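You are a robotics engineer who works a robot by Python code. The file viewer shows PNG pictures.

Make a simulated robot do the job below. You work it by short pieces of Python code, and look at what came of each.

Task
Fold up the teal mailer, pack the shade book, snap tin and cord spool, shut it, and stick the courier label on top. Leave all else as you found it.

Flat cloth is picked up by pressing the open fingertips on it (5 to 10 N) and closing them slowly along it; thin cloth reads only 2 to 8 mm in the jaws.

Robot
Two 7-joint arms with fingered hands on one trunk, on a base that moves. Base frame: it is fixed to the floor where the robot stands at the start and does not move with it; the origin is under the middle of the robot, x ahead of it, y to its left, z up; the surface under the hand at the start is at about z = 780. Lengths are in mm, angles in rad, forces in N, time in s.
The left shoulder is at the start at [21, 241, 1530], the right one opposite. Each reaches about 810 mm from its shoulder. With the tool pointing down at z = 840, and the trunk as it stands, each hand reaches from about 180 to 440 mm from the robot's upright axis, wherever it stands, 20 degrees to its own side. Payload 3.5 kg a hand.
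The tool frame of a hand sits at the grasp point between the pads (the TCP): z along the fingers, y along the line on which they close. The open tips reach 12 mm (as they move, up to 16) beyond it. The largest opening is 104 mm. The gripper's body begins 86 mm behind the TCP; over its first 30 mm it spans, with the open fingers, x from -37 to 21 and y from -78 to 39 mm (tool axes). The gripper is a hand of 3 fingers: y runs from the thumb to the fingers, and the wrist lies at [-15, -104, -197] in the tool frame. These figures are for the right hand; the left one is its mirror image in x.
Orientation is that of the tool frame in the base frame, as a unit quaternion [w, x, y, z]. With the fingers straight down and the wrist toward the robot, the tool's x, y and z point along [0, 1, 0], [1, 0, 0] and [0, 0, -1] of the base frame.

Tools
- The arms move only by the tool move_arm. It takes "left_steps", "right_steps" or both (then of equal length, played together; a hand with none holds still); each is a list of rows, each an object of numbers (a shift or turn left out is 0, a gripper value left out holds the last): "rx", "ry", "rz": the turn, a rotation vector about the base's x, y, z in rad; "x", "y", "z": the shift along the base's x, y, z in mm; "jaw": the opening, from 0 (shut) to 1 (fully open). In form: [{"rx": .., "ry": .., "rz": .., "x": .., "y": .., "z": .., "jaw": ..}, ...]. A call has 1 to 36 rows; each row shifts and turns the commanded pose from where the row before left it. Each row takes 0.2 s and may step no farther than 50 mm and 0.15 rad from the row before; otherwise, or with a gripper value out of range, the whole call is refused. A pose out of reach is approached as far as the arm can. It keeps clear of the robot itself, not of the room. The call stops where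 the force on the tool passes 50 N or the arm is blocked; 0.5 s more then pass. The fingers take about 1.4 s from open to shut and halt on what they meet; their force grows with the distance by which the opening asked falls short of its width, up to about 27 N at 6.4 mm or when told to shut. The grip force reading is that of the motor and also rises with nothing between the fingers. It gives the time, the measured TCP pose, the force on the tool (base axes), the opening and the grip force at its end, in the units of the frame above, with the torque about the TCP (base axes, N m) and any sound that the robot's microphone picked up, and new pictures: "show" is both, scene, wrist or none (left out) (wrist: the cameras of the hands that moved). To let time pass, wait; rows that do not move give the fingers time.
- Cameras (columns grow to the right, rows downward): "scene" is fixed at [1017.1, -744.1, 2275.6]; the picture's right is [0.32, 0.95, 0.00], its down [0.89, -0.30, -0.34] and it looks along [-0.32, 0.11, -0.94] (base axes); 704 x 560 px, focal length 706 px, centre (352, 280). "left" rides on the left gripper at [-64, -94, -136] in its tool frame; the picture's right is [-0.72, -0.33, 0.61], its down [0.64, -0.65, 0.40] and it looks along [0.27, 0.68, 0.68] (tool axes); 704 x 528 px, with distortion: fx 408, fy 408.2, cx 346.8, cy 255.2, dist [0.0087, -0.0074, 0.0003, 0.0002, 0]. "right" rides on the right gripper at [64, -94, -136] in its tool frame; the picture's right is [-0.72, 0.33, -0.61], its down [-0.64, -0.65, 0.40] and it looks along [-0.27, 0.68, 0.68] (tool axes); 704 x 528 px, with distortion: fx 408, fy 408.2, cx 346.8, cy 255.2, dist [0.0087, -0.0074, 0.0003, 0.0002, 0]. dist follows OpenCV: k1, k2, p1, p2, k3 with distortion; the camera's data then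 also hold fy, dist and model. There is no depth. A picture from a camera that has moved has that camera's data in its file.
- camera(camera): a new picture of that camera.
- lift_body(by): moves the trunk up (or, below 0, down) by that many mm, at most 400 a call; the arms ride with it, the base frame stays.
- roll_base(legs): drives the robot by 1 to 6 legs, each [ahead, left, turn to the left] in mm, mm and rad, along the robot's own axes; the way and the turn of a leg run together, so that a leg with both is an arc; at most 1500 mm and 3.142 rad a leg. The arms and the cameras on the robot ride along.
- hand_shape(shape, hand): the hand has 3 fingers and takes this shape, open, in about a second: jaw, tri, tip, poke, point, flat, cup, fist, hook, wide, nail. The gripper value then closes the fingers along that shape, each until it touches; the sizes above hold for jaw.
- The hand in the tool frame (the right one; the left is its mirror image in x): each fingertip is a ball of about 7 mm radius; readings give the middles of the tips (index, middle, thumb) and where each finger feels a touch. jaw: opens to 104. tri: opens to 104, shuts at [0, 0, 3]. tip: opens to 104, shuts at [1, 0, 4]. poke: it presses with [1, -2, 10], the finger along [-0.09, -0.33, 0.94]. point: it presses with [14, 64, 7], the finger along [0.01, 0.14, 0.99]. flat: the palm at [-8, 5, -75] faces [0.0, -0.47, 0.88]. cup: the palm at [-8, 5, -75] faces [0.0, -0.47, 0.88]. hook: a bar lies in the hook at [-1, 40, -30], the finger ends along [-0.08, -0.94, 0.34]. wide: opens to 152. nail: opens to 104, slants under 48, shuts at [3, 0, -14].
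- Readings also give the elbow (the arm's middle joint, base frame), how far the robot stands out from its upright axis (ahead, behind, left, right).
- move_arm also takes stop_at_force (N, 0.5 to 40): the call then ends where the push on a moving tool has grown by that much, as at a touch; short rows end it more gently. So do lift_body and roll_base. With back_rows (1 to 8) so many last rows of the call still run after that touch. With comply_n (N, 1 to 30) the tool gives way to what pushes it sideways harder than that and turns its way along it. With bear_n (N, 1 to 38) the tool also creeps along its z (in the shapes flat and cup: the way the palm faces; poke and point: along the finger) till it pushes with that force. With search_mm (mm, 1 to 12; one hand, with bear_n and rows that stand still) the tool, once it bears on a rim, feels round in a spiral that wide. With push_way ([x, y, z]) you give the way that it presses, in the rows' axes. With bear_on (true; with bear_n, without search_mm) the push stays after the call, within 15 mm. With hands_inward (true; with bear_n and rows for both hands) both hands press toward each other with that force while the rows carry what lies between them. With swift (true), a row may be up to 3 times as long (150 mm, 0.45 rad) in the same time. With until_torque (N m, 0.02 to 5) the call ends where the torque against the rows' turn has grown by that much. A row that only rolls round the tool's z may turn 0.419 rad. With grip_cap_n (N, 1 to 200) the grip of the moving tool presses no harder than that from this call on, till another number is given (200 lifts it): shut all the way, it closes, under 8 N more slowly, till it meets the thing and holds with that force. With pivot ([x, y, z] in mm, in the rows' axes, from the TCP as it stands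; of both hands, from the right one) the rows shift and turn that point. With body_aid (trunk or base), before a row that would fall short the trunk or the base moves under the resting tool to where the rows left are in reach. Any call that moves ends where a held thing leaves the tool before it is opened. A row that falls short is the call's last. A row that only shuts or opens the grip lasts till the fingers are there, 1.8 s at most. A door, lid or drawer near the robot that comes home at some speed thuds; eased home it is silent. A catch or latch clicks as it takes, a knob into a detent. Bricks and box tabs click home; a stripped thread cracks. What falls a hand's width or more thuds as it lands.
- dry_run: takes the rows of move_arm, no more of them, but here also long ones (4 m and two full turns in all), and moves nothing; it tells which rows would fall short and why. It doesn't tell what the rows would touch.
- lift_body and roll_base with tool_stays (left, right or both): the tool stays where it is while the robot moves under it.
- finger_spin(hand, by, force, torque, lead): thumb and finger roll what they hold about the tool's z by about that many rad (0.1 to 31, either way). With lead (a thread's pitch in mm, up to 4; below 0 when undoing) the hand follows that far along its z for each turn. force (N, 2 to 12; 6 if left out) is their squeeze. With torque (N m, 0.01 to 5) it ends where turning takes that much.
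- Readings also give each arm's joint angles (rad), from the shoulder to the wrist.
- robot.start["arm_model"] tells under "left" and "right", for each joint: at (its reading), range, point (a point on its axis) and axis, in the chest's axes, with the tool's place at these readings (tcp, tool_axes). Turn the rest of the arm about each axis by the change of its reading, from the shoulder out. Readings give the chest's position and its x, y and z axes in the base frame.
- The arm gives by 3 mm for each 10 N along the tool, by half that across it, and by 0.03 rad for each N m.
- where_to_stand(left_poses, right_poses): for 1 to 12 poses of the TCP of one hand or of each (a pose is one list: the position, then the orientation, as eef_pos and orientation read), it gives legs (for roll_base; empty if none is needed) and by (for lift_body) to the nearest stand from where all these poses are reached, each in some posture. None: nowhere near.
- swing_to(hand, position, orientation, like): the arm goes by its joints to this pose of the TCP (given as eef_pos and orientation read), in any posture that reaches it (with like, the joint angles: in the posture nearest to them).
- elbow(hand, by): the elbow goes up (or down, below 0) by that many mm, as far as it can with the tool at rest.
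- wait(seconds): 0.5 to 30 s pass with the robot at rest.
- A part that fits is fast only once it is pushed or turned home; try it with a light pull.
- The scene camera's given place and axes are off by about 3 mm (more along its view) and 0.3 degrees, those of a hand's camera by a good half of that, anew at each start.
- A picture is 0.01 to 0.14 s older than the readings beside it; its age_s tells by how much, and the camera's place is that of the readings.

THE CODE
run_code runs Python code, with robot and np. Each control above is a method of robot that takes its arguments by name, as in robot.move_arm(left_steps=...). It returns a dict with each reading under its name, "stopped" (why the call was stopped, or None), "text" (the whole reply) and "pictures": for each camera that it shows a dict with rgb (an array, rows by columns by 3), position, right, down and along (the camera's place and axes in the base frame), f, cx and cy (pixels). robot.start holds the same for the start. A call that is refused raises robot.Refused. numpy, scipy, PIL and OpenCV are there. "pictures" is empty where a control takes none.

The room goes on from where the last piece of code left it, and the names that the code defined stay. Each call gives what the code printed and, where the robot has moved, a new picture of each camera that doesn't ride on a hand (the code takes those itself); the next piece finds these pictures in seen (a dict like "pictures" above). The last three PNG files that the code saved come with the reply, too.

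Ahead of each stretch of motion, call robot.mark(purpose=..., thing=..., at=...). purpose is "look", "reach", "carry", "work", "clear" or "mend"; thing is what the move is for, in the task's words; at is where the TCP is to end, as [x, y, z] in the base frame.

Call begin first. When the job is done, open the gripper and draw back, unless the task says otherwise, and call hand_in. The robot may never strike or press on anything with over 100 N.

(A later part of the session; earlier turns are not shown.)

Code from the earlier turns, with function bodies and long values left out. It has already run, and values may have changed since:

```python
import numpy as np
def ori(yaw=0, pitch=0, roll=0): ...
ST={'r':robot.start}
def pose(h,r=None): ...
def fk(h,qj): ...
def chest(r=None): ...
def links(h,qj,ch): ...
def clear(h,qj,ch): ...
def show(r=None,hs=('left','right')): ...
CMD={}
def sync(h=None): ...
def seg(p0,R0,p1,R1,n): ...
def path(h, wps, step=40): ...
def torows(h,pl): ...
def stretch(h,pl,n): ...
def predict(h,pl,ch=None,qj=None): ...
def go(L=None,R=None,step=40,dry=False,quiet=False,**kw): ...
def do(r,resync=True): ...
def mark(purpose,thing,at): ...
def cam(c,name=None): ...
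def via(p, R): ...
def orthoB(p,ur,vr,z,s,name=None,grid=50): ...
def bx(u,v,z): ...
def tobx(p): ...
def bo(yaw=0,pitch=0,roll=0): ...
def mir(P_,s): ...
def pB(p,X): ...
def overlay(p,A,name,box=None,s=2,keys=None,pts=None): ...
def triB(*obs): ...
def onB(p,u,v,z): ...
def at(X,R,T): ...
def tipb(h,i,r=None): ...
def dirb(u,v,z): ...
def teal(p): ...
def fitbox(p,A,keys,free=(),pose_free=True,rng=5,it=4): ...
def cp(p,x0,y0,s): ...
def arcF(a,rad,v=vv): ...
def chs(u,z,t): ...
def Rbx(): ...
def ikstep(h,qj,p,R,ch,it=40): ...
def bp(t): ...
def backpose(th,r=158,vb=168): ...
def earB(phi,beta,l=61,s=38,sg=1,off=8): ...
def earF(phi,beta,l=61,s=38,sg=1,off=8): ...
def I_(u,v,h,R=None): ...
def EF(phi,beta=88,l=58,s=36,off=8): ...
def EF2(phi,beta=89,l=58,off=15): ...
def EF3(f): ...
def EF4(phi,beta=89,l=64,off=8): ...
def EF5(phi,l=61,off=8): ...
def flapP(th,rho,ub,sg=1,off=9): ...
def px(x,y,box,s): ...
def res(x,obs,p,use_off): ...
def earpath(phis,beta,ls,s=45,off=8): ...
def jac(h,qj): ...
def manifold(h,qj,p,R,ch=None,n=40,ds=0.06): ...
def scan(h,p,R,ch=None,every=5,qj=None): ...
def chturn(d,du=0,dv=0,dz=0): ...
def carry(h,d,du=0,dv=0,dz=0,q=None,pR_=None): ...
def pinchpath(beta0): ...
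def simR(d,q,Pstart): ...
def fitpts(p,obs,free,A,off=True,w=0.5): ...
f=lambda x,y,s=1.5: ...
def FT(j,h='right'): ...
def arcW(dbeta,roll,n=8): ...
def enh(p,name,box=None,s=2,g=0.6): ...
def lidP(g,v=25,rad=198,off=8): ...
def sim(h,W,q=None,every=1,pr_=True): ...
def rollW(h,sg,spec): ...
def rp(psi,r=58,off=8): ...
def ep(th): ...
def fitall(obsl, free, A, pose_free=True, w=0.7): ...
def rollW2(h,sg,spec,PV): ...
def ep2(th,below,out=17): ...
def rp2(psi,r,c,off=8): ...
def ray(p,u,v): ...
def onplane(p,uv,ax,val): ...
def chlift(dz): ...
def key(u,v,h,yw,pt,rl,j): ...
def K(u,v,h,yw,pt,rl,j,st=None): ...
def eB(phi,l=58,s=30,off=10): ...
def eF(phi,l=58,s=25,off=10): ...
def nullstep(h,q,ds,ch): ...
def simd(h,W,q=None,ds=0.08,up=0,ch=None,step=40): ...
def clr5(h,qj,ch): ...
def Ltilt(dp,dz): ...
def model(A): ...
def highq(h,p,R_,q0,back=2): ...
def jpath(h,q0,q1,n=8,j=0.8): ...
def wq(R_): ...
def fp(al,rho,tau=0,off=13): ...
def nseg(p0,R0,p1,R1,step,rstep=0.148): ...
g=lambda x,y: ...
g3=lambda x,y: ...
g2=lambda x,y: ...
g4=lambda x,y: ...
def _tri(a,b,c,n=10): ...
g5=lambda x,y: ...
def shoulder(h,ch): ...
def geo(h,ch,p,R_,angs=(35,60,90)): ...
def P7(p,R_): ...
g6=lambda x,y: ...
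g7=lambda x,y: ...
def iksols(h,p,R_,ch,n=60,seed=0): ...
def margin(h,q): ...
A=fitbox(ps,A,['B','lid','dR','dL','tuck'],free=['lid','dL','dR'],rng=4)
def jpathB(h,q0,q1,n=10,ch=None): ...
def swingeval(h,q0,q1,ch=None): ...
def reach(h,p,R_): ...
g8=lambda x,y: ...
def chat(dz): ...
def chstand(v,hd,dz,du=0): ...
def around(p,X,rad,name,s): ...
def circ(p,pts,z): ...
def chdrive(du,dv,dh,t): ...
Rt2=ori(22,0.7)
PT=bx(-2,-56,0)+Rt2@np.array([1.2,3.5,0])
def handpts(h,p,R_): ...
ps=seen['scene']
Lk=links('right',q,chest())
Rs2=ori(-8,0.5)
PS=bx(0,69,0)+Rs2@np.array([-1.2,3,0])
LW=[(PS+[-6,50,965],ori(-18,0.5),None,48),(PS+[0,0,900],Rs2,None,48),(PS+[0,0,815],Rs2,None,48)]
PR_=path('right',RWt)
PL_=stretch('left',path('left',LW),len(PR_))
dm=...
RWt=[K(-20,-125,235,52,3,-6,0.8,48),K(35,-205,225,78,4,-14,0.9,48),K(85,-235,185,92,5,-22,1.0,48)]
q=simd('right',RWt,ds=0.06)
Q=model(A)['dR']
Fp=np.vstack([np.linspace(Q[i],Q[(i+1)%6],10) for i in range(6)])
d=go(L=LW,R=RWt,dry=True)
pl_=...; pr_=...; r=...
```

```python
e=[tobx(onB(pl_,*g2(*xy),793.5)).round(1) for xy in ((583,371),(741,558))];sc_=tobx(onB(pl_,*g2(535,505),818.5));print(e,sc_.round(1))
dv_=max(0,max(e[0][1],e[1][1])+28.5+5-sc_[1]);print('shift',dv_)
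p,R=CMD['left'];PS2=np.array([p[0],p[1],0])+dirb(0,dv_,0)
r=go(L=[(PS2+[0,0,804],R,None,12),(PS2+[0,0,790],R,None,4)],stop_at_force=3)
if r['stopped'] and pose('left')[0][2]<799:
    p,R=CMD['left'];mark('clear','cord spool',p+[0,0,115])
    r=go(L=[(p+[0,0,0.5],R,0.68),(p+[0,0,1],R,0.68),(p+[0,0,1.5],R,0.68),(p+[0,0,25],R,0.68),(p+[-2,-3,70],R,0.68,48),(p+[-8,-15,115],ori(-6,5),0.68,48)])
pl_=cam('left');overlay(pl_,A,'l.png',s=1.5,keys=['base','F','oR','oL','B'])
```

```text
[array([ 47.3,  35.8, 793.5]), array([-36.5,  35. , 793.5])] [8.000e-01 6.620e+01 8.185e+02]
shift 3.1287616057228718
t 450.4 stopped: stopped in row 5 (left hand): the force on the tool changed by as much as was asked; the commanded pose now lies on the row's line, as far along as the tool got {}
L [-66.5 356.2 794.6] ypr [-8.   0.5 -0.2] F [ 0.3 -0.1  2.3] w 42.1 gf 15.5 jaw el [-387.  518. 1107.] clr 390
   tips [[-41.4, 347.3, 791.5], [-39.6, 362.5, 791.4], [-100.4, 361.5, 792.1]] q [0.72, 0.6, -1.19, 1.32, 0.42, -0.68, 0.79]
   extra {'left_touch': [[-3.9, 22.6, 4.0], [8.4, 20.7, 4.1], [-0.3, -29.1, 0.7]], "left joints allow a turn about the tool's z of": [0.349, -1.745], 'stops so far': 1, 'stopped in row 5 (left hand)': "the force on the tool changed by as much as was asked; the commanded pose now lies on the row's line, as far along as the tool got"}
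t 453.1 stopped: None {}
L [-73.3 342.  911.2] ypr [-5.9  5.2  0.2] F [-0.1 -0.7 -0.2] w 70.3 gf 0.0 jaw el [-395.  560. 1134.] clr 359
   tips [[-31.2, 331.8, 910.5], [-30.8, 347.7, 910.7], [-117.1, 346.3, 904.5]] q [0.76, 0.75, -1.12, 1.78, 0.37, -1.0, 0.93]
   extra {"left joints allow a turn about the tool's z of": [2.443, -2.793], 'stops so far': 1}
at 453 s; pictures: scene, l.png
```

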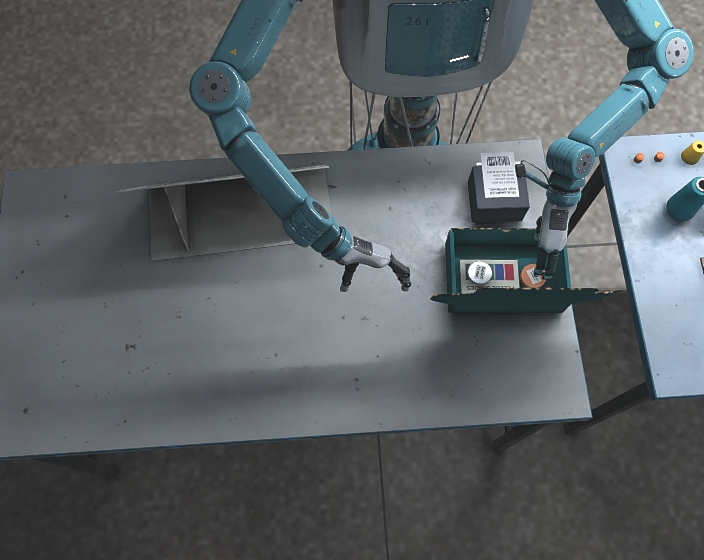

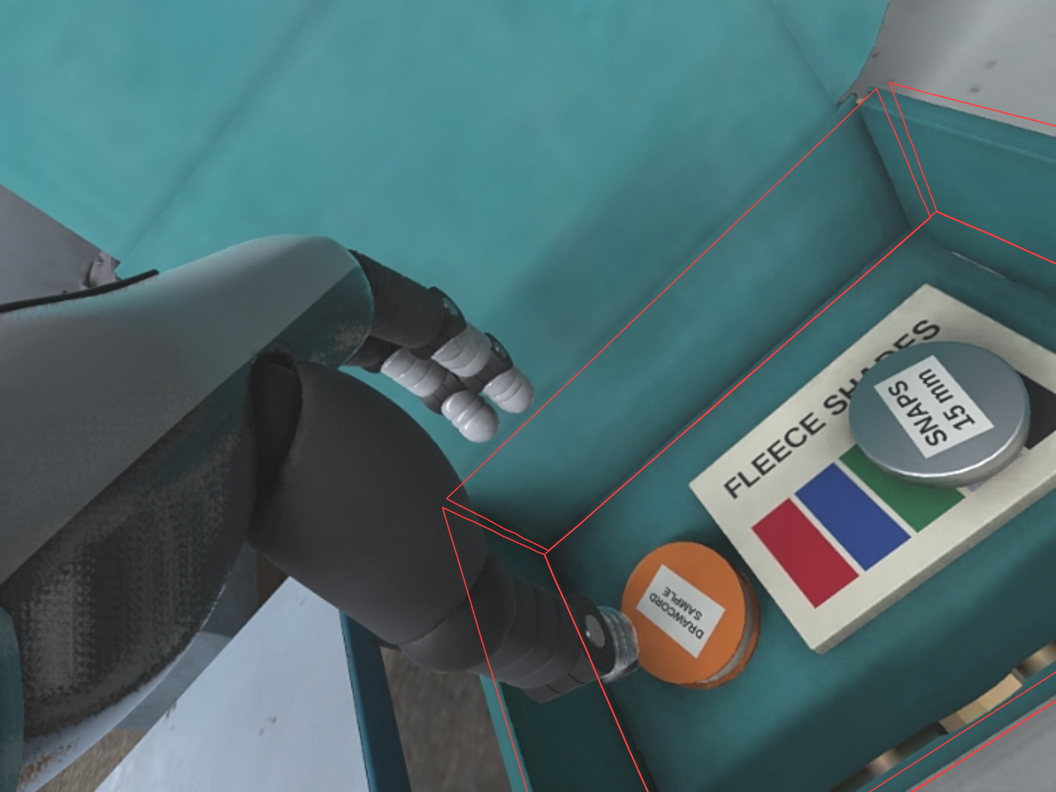

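```python
HB=np.array([83.7,77.])
def crease(lam): t=np.radians(lam);return HB+159*np.array([np.sin(t),np.cos(t)])
def tuckP(lam,phi,s,off=0):
    t=np.radians(phi-lam);return crease(lam)+s*np.array([-np.sin(t),np.cos(t)])+off*np.array([np.cos(t),np.sin(t)])
def B3(uh,v): return bx(uh[0],v,781.2+uh[1])
PINL=np.array([1,0,3.]);R18=bo(0,18)
X0=B3(tuckP(12,0,54),3);Xup=B3(tuckP(12,0,110),3)
LW=[(np.array([-62,320,1010.]),bo(0,10),0.55,48),(np.array([-40,302,1105.]),bo(0,15),0.5,48),(np.array([15,292,1135.]),R18,0.45,48),(at(Xup,R18,PINL),R18,0.45,48),(at(X0,R18,PINL),R18,0.45,30)]
fold=[(13.5,22,27),(15,40,36),(16.5,57,44),(18,73,51),(19,88,58),(20,102,64),(20,115,69),(20,128,73)]
FW=[(at(B3(tuckP(l,f,54),3),bo(0,p_),PINL),bo(0,p_),None) for l,f,p_ in fold]
sim('left',LW+FW,every=3);d=go(L=LW+FW,dry=True)
Lk=links('left',simd('left',LW+FW,ds=0.05),chest());print({k:v.round() for k,v in Lk.items()})
```

```text
0 [ -1.  47. 162.] camB [-184.  279. 1067.] el [-390.  560. 1140.] toOther 354 sw 396 clr 352 e 0 [ 0.8   0.75 -1.1   1.85  0.38 -1.08  0.95]
3 [ 15.  27. 260.] camB [-177.  255. 1156.] el [-363.  553. 1163.] toOther 343 sw 365 clr 345 e 0 [ 0.93  0.72 -1.03  1.99  0.42 -1.31  0.99]
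6 [ 58.  12. 339.] camB [-144.  238. 1224.] el [-326.  531. 1190.] toOther 340 sw 383 clr 362 e 0 [ 1.1   0.62 -0.99  1.91  0.47 -1.37  0.93]
9 [139.   2. 343.] camB [ -66.  225. 1224.] el [-292.  486. 1203.] toOther 314 sw 460 clr 375 e 0 [ 1.2   0.45 -1.01  1.52  0.46 -1.2   0.81]
12 [119.   2. 288.] camB [ -93.  226. 1159.] el [-319.  501. 1165.] toOther 290 sw 439 clr 340 e 0 [ 1.04  0.51 -1.04  1.64  0.26 -1.1   0.95]
15 [100.   2. 282.] camB [-129.  228. 1118.] el [-356.  516. 1131.] toOther 291 sw 408 clr 319 e 0 [ 0.86  0.57 -1.04  1.79 -0.13 -0.99  1.15]
18 [ 82.   2. 248.] camB [-156.  229. 1022.] el [-415.  499. 1072.] toOther 298 sw 430 clr 306 e 0 [ 0.54  0.52 -0.97  1.68 -1.03 -0.78  1.68]
21 [ 84.   2. 211.] camB [-147.  228.  942.] el [-412.  465. 1057.] toOther 313 sw 498 clr 320 e 0 [ 0.53  0.4  -1.06  1.29 -1.69 -0.93  2.31]
left pred clr [352, 346, 343, 345, 350, 356, 362, 369, 371, 375, 361, 349, 340, 332, 325, 319, 310, 306, 306, 310, 314, 320] maxerr 0 elbow [-412.  465. 1057.] q [ 0.53  0.4  -1.06  1.29 -1.69 -0.93  2.31] sh-wr 498
22 rows; every row is in reach
left fingertips at the last pose, as now bent (base frame): [[698.0, -287.0, 1031.0], [704.0, -272.0, 1031.0], [676.0, -273.0, 949.0]]
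clr,elz,wr_u,err [(352, 1136, -195, 0), (346, 1137, -197, 0), (343, 1138, -198, 0), (345, 1141, -196, 0), (350, 1145, -194, 0), (356, 1150, -191, 0), (362, 1153, -168, 0), (369, 1159, -145, 0), (371, 1159, -118, 0), (375, 1162, -92, 0), (361, 1143, -98, 0), (349, 1126, -104, 0), (340, 1108, -123, 0), (332, 1092, -142, 0), (325, 1077, -157, 0), (319, 1062, -171, 0), (310, 1040, -191, 0), (306, 1023, -203, 0), (306, 1012, -210, 0), (310, 1017, -212, 0), (314, 1026, -210, 0), (320, 1030, -206, 0)] [ 0.22 -0.36  0.26  1.29 -0.8   0.6   0.43]
{'sh': array([-548.,  362., 1308.]), 'el': array([-470.,  267., 1030.]), 'wr': array([-206.,  310.,  950.]), 'tcp': array([ 13., 286., 992.]), 'cam': array([-147.,  228.,  942.]), 'palm': array([ -88.,  298., 1002.])}
at 453 s; pictures: scene
```

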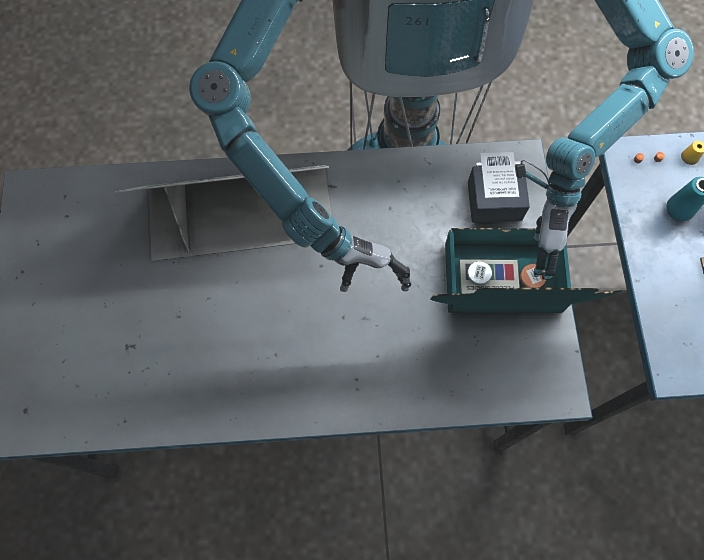

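```python
mark('reach','teal mailer: tuck flap',LW[-1][0])
r=go(L=LW);pl_=cam('left');pr_=cam('right')
overlay(pl_,A,'l.png',s=1.5,keys=['lid','tuck','dR','dL']);overlay(pr_,A,'r.png',box=(380,0,704,260),s=3,keys=['lid','tuck','dR','dL'])
print([tipb('left',i) for i in range(3)])
```

```text
t 455.8 stopped: None {}
L [  56.   283.8 1069.5] ypr [-2.2 18.1  0. ] F [-0.   0.4  0.8] w 46.1 gf 0.0 jaw el [-309.  490. 1173.] clr 347
   tips [[85.4, 276.8, 1075.0], [85.9, 293.5, 1074.4], [27.1, 285.3, 1057.3]] q [1.08, 0.46, -1.02, 1.55, 0.36, -1.13, 0.86]
   extra {"left joints allow a turn about the tool's z of": [1.745, -1.745], 'stops so far': 1}
[array([ 156.8,   -4.8, 1075. ]), array([ 156.7,   11.9, 1074.4]), array([  98.2,    1.4, 1057.3])]
at 456 s; pictures: scene, l.png, r.png
```

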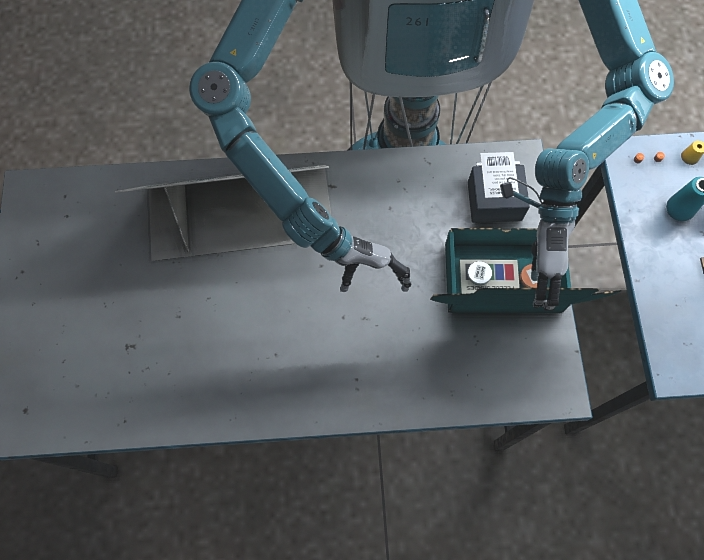

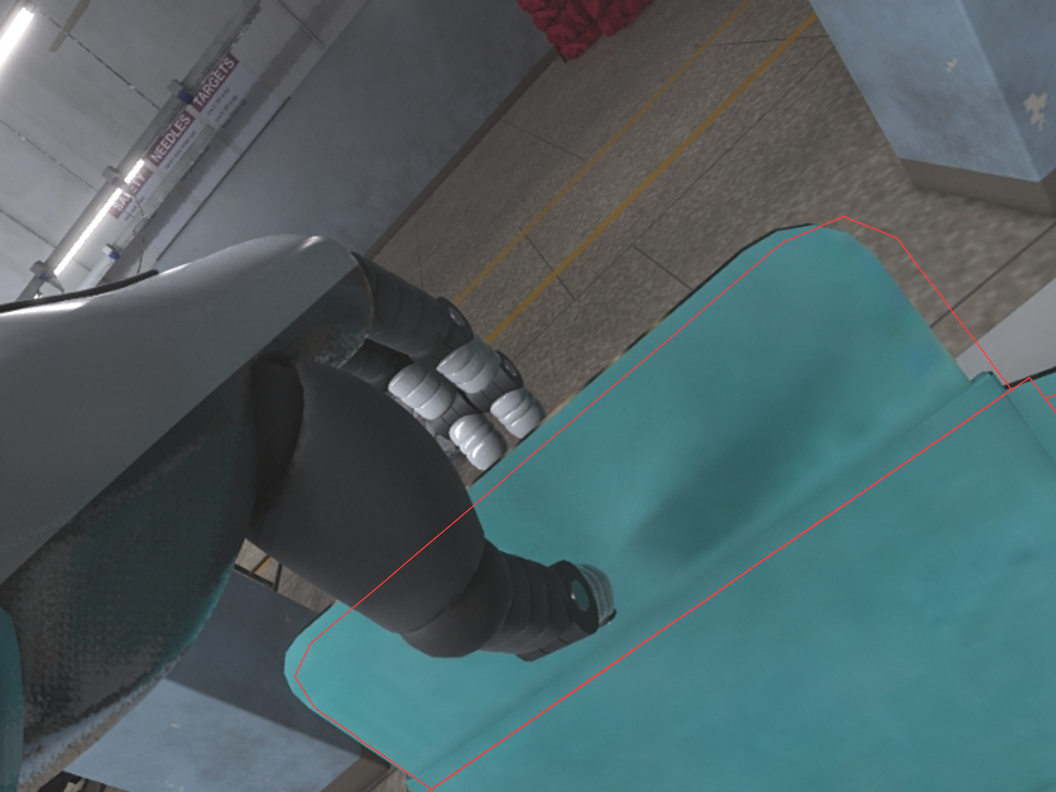

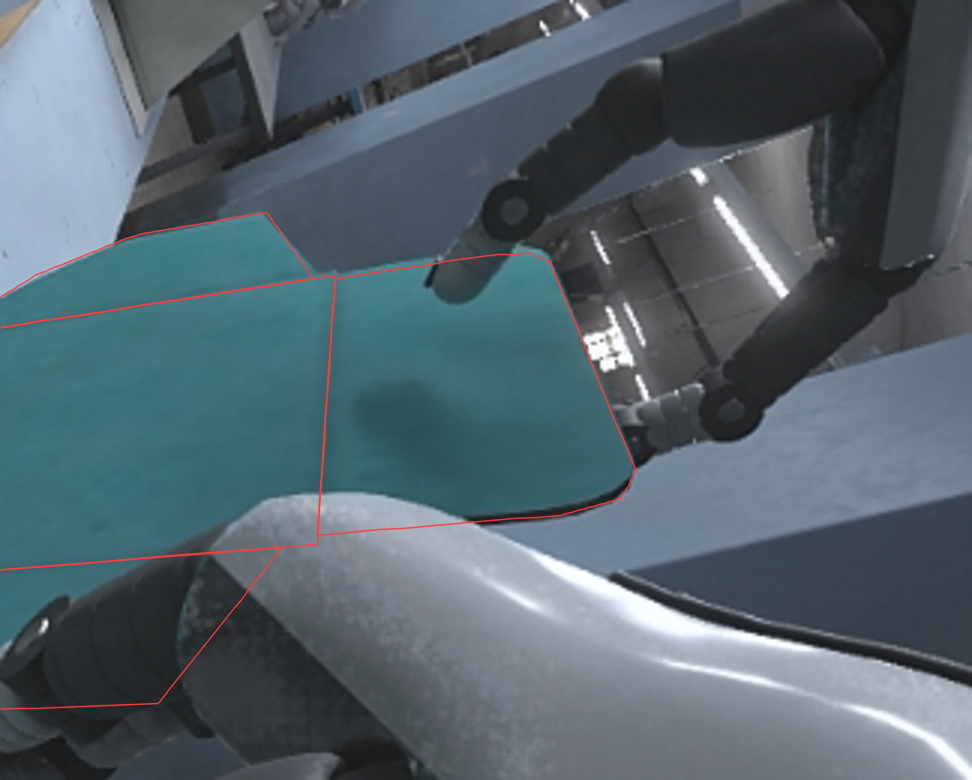

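```python
p,R=CMD['left']
r=go(L=[(p+dirb(3,0,1),R,0.0),(None,None,0.0),(None,None,0.0),(None,None,0.0),(None,None,0.0)],grip_cap_n=12)
print(r['left_moment'],[tipb('left',i) for i in range(3)])
pr_=cam('right');overlay(pr_,A,'r.png',box=(200,0,704,300),s=2.2,keys=['lid','tuck','dR','dL','oR'])
```

```text
t 457.3 stopped: None {}
L [  58.7  282.9 1070.4] ypr [-2.2 18.1  0. ] F [-0.  -0.3  0. ] w 10.6 gf 0.0 jaw el [-307.  488. 1173.] clr 349
   tips [[70.2, 276.7, 1069.9], [71.1, 294.0, 1070.1], [45.7, 283.1, 1063.0]] q [1.08, 0.45, -1.02, 1.54, 0.36, -1.13, 0.86]
   extra {'left_mean force': [-0.04, -0.22, 0.03], 'right_mean force': [0.12, 0.09, -0.04], "left joints allow a turn about the tool's z of": [1.745, -1.745], 'stops so far': 1}
[0.0, 0.01, -0.01] [array([ 141.6,   -5.5, 1069.9]), array([ 141.9,   11.8, 1070.1]), array([ 116.9,   -0. , 1063. ])]
at 457 s; pictures: scene, r.png
```

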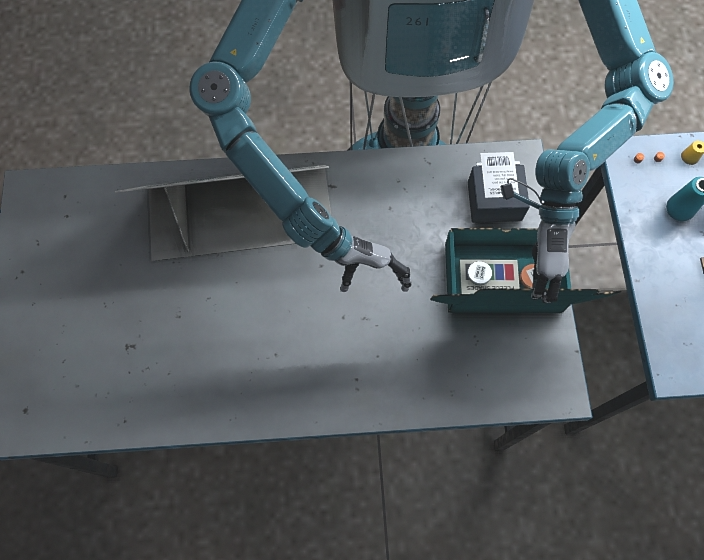

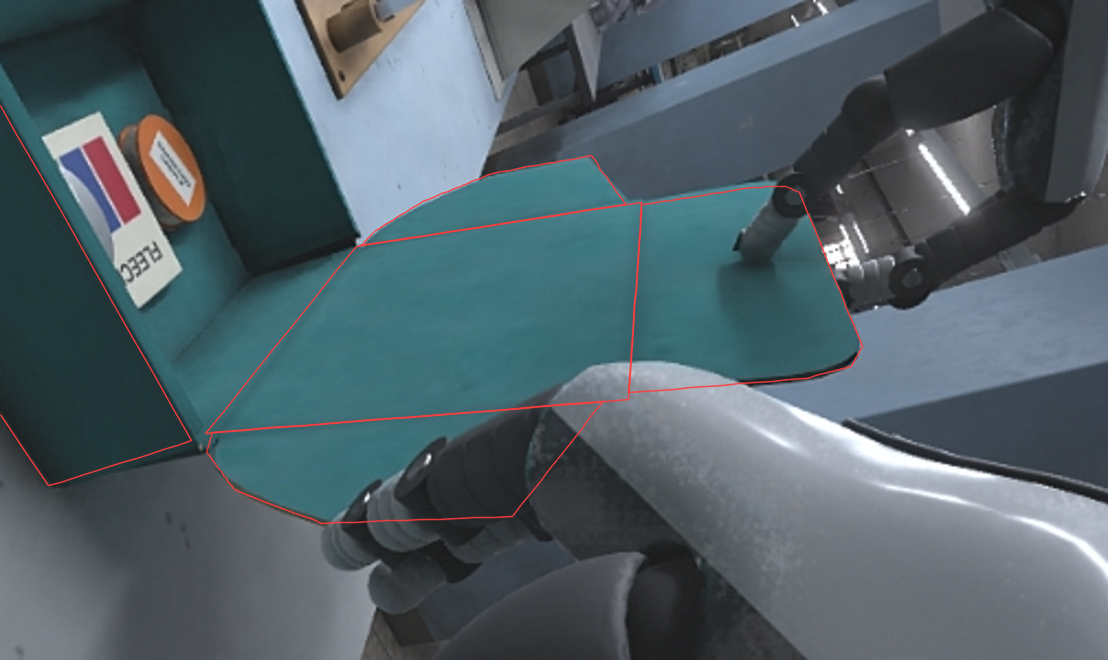

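```python
r=robot.wait(seconds=1.0);ST['r']=r;show(r,('left',))
print(r['left_moment'],[tipb('left',i) for i in range(3)])
pr_=cam('right');overlay(pr_,A,'r.png',box=(200,0,704,300),s=2.2,keys=['lid','tuck','dR','dL','oR'])
```

```text
t 458.5 stopped: None {}
L [  58.9  284.3 1069.6] ypr [-2.2 17.7  0.1] F [ 0.1 -0.5 -0.4] w 1.0 gf 12.1 jaw el [-304.  488. 1175.] clr 348
   tips [[64.4, 277.8, 1068.7], [64.7, 294.3, 1067.6], [50.6, 284.3, 1064.3]] q [1.08, 0.45, -1.02, 1.54, 0.37, -1.13, 0.86]
   extra {'left_mean force': [-0.45, -0.09, 0.47], 'left_touch': [[-6.4, 0.7, 0.5], [10.0, 0.2, 1.5], [0.3, -4.3, 5.5]], 'right_mean force': [0.08, -0.19, 0.03], 'stops so far': 1}
[0.04, 0.06, -0.04] [array([ 135.8,   -4.6, 1068.7]), array([ 135.5,   11.9, 1067.6]), array([ 121.7,    1.4, 1064.3])]
at 458 s; pictures: scene, r.png
```

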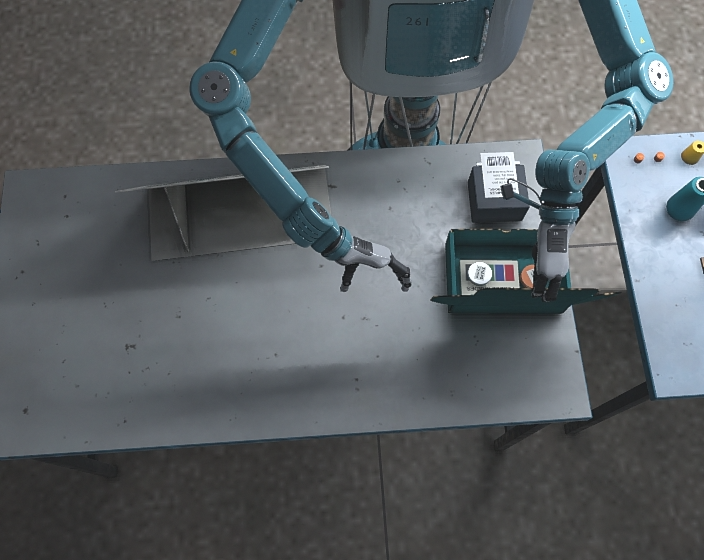

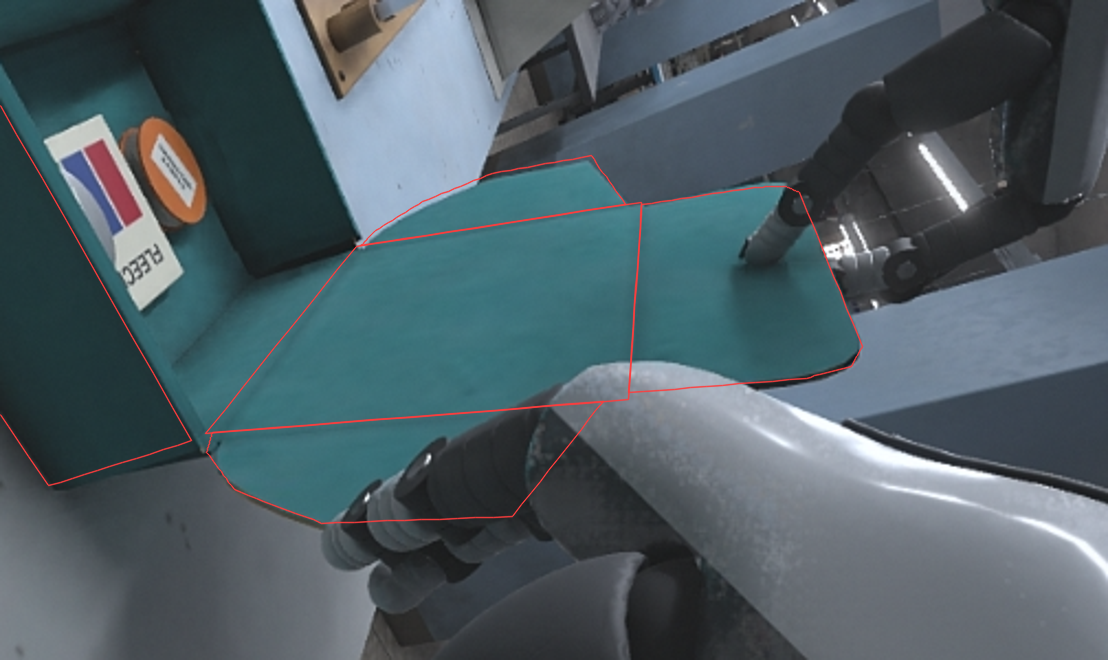

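```python
sync('left');p,R=CMD['left'];PINL=np.array([1,-1.5,3.]);Xp=p+R@PINL;off=Xp-B3(tuckP(12,3,54),3);print(off)
off=np.array([off[0]+1,off[1],off[2]*0.5])
FW=[(at(B3(tuckP(l,f,54),3)+off,bo(0,p_),PINL),bo(0,p_),None) for l,f,p_ in fold]
mark('work','teal mailer: tuck flap',FW[-1][0])
r=go(L=FW[:3],stop_at_force=12);print(r['left_moment'])
pr_=cam('right');A.update(lid=-14.5,tuck=57);overlay(pr_,A,'r.png',box=(100,0,704,300),s=2,keys=['lid','tuck','dR','dL','oR'])
```

```text
[ 4.28509074 -0.48655764 -0.77256544]
t 460.5 stopped: stopped in row 5 (left hand): the force on the tool changed by as much as was asked; the commanded pose now lies on the row's line, as far along as the tool got {}
L [  31.1  284.5 1069.8] ypr [-2.2 38.9 -0.2] F [ 0.2 -0.2  1.2] w 0.9 gf 12.1 jaw el [-363.  510. 1124.] clr 318
   tips [[37.5, 277.6, 1070.7], [39.2, 295.7, 1070.7], [26.0, 284.1, 1063.5]] q [0.82, 0.56, -1.0, 1.8, -0.2, -0.97, 1.16]
   extra {'left_touch': [[-7.8, 9.9, -13.3], [11.2, 1.3, 2.7], [0.8, -3.8, 5.9]], "left joints allow a turn about the tool's z of": [1.396, -2.967], 'stops so far': 1, 'stopped in row 5 (left hand)': "the force on the tool changed by as much as was asked; the commanded pose now lies on the row's line, as far along as the tool got"}
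[0.02, 0.2, 0.06]
at 461 s; pictures: scene, r.png
```

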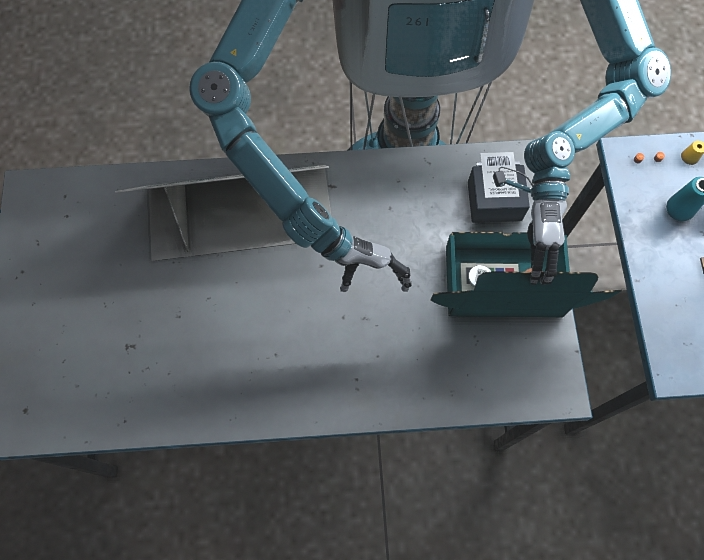

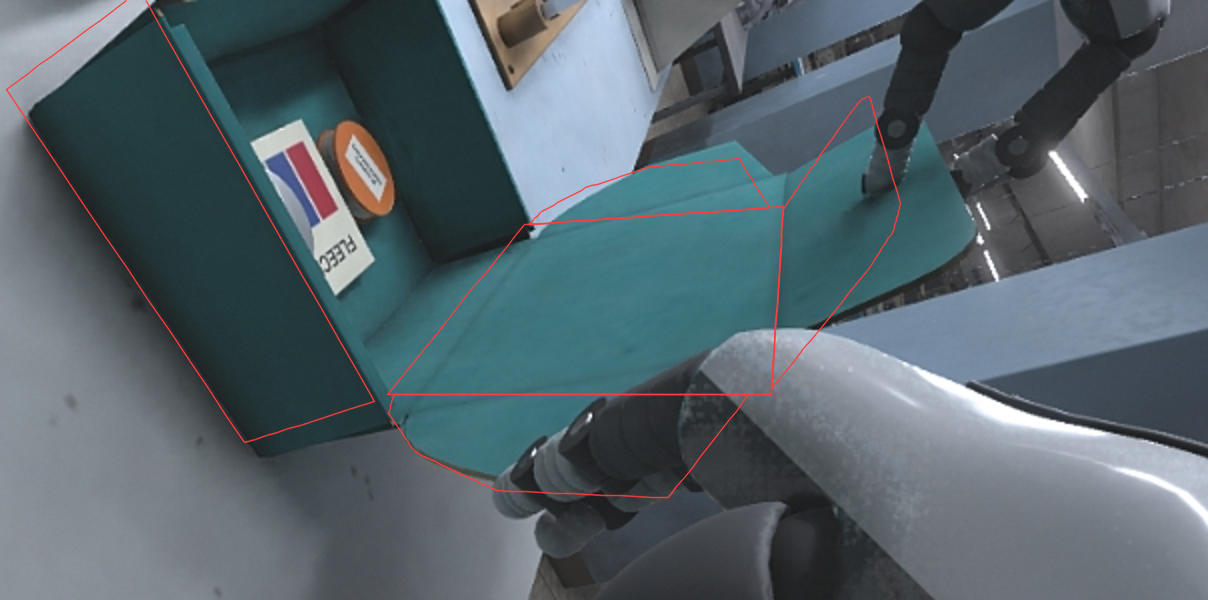

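```python
ps=seen['scene'];pl_=cam('left')
enh(pr_,'r.png',box=(100,0,704,300),s=2,g=0.6);enh(ps,'s.png',box=(410,210,640,330),s=5,g=0.7);enh(pl_,'l.png',s=1.5,g=0.8)
print([tipb('left',i) for i in range(3)])
```

```text
[array([ 108.9,   -5.9, 1070.7]), array([ 109.9,   12.3, 1070.7]), array([9.7200e+01, 2.0000e-01, 1.0635e+03])]
at 461 s; pictures: r.png, s.png, l.png
```

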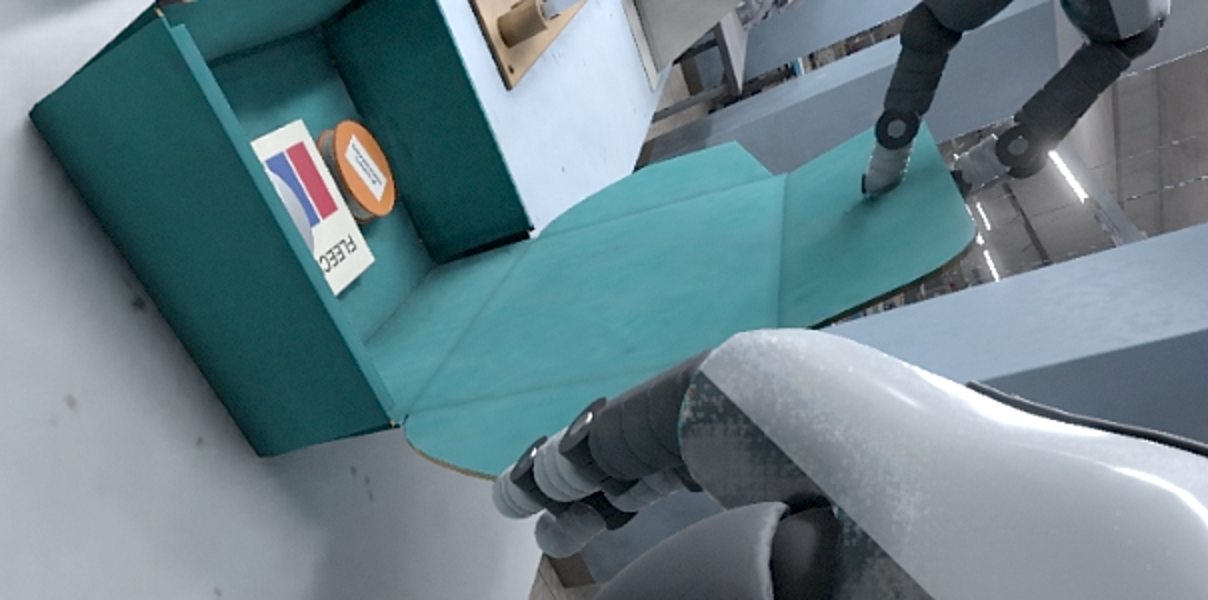

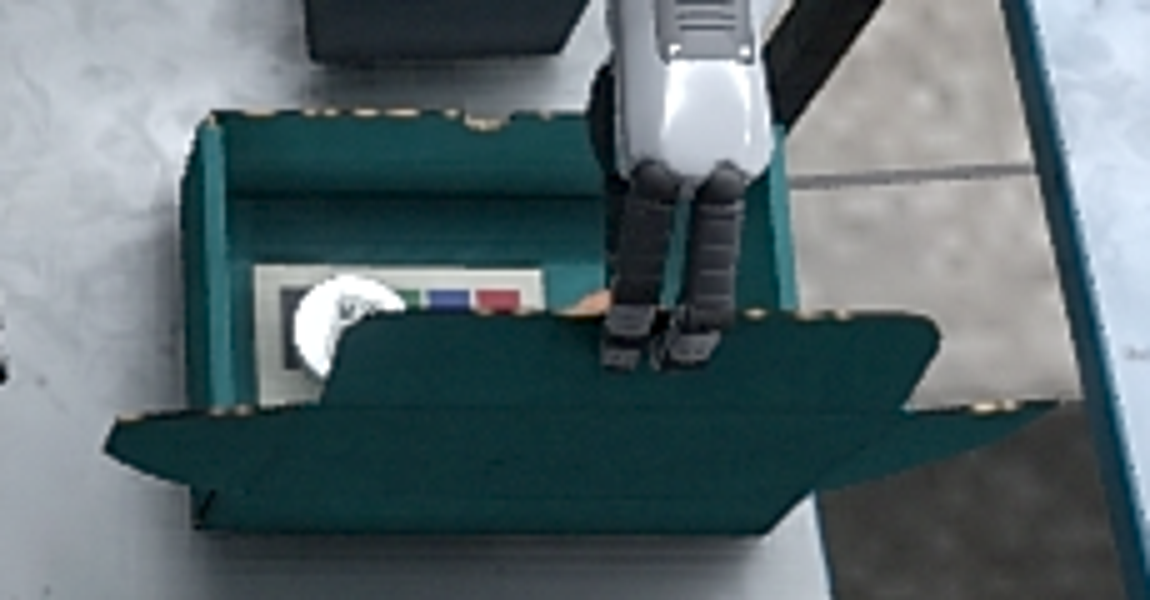

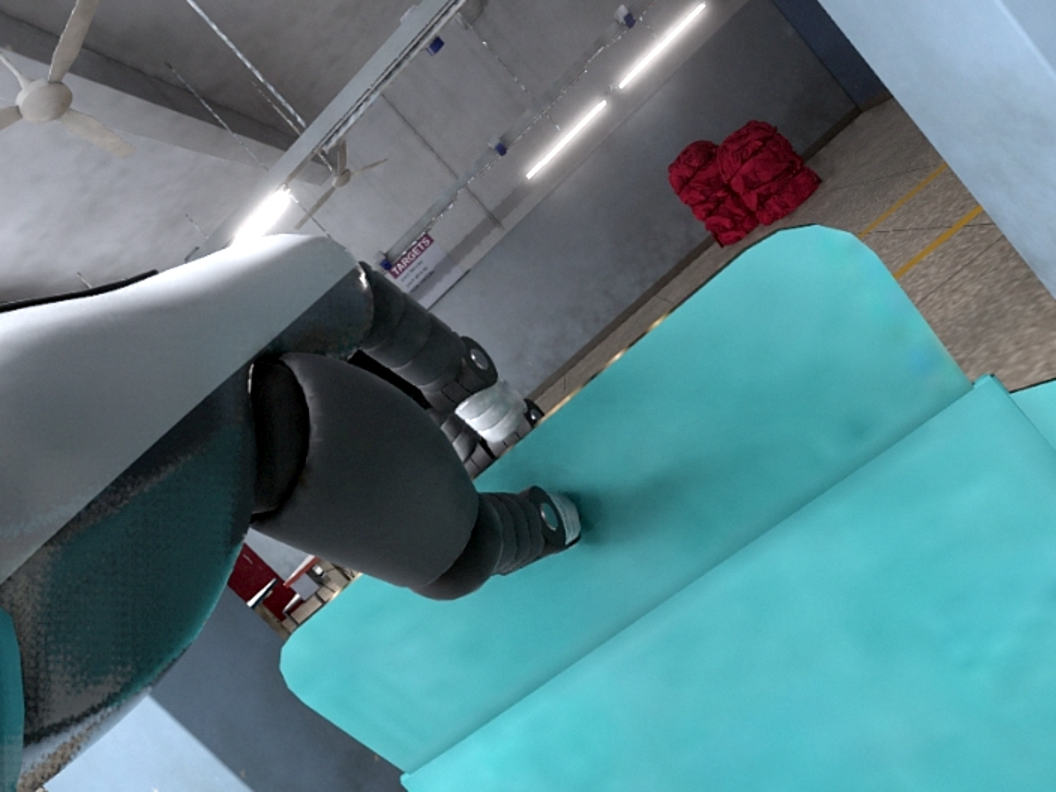

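```python
gs=lambda x,y:px(x,y,(410,210),5);gr=lambda x,y:px(x,y,(100,0),2)
obs=[(('B',0),gs(196,529)),(('B',3),gs(768,534)),(('F',1),gs(213,113)),(('dR',4),gs(118,418)),(('dR',3),gs(105,448)),(('dL',4),gs(1058,402)),(('tuck',0),gs(323,405)),(('tuck',7),gs(902,410)),(('tuck',3),gs(385,313)),(('tuck',4),gs(915,316))]
obr=[(('oR',0),gr(31,114)),(('oR',1),gr(260,457)),(('oR',2),gr(392,427)),(('lid',0),gr(405,416)),(('lid',2),gr(785,175)),(('dL',4),gr(736,142)),(('tuck',3),gr(974,232))]
obl=[(('tuck',0),g2(972,383)),(('tuck',7),g2(409,773)),(('lid',1),g2(991,375)),(('tuck',3),g2(765,238)),(('tuck',4),g2(296,632))]
A.update(lid=-5,tuck=20)
A=fitall([(ps,obs,False),(pr_,obr,True),(pl_,obl,True)],['B','lid','tuck','dR','dL'],A)
overlay(pr_,A,'r.png',box=(100,0,704,300),s=2,keys=['lid','tuck','dR','dL','oR']);overlay(pl_,A,'l.png',s=1.5,keys=['lid','tuck','dR','dL'])
p,R=pose('left');print(tobx(p+R@PINL)-[0,0,781.2]);M=model(A);print([(tobx(M[k][i])-[0,0,781.2]).round(1) for k,i in (('lid',0),('lid',1),('tuck',3))])
```

```text
c [-61.8 292.2] yaw -1.95 {'B': 85.3, 'lid': -1.5, 'tuck': 16.3, 'dR': 2.7, 'dL': 9.0} off [ 0.9 -0.5 -0.7  3.8 -0.8  2.6] res [ 1.6  0.8 -2.   0.3 -0.5  0.3 -1.3 -0.2 -1.8  0.2  2.7 -0.  -0.3  0.9
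  0.4  0.4  4.3  0.1 -1.8 -0.   0.6 -0.3 -0.5  0.2  0.3  0.1 -0.4 -0.8
 -2.5 -0.1  0.1 -0.   0.2  0.4 -0.4  0.4  0.   2.7 -0.5  1.8  0.8  0.3
  1.9  0.3  0.3 -1.1 -3.2  0.9 -0.6  0.3]
[ 93.79551094  -3.57325219 285.31916976]
[array([  87.3, -115. ,   76.7]), array([ 104.4, -115. ,  234.8]), array([ 91.9, -90. , 304.7])]
at 461 s; pictures: r.png, l.png
```

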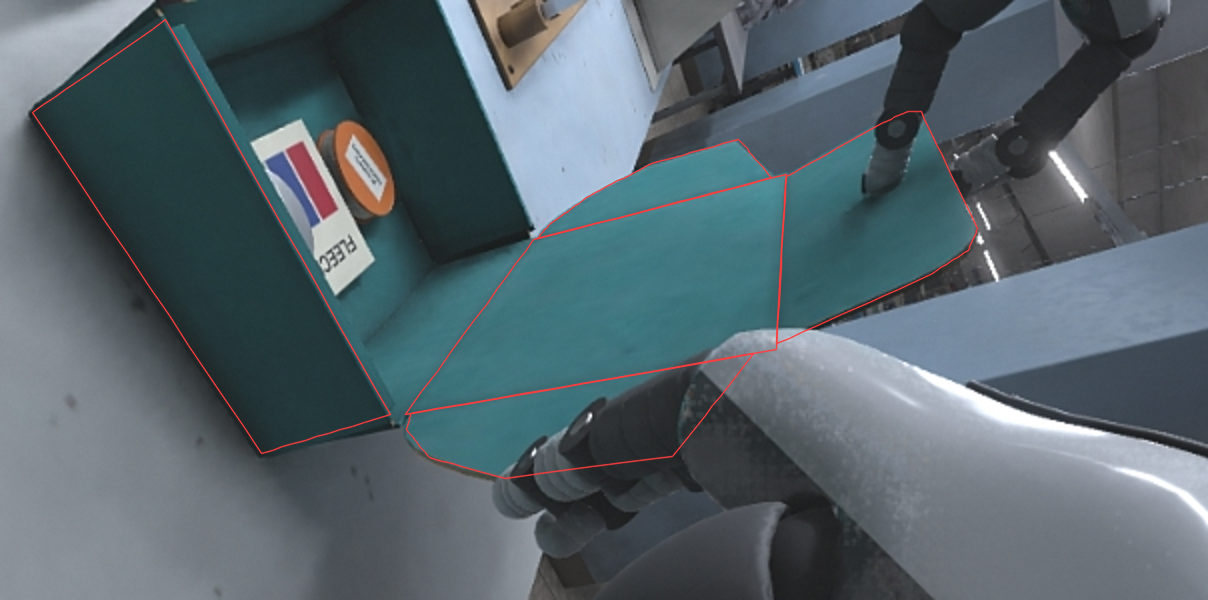

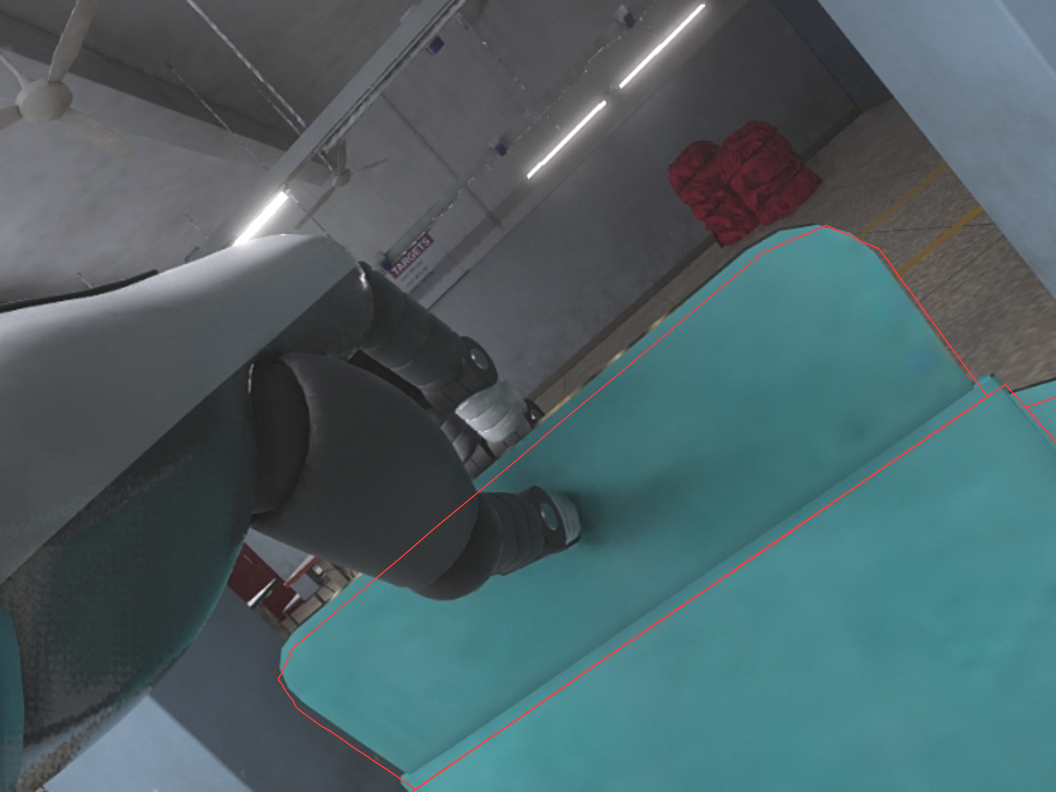

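```python
sync('left');p,R=CMD['left'];HB=np.array([87.3,76.7])
off=p+R@PINL-B3(tuckP(6.2,16.3,51),-3.6);print(off)
fold=[(8,27,46.5),(10,39,54),(12,51,61),(14,63,67)]
FW=[(at(B3(tuckP(l,f,51),-3.6)+off-[0,0,1.5],bo(0,p_),PINL),bo(0,p_),None) for l,f,p_ in fold]
d=go(L=FW,dry=True)
if 'every row is in reach' in d['text']:
    r=go(L=FW,stop_at_force=14);print(r['left_moment'])
    pr_=cam('right');A.update(lid=-9.3,tuck=63);overlay(pr_,A,'r.png',box=(100,0,704,300),s=2,keys=['lid','tuck','dR','dL','oR'])
```

```text
[-1.73077527  0.08558521  0.33950431]
left pred clr [310, 307, 306, 307] maxerr 0 elbow [-415.  483. 1063.] q [ 0.52  0.46 -0.93  1.58 -1.34 -0.76  1.9 ] sh-wr 449
4 rows; every row is in reach
left fingertips at the last pose, as now bent (base frame): [[698.0, -288.0, 1051.0], [704.0, -271.0, 1051.0], [693.0, -279.0, 1039.0]]
t 461.9 stopped: None {}
L [  22.   286.2 1050.6] ypr [-2.  67.5 -0. ] F [-0.8  1.9  5.8] w 0.8 gf 11.9 jaw el [-411.  483. 1066.] clr 307
   tips [[27.2, 279.3, 1054.6], [28.7, 297.5, 1055.1], [21.3, 285.4, 1042.8]] q [0.53, 0.46, -0.94, 1.58, -1.35, -0.77, 1.91]
   extra {'left_touch': [[-6.9, 1.8, 1.9], [11.4, 1.9, 2.0], [-0.6, -2.1, 4.0]], "left joints allow a turn about the tool's z of": [2.269, -1.571], 'stops so far': 1}
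[-0.01, 0.03, 0.04]
at 462 s; pictures: scene, r.png
```

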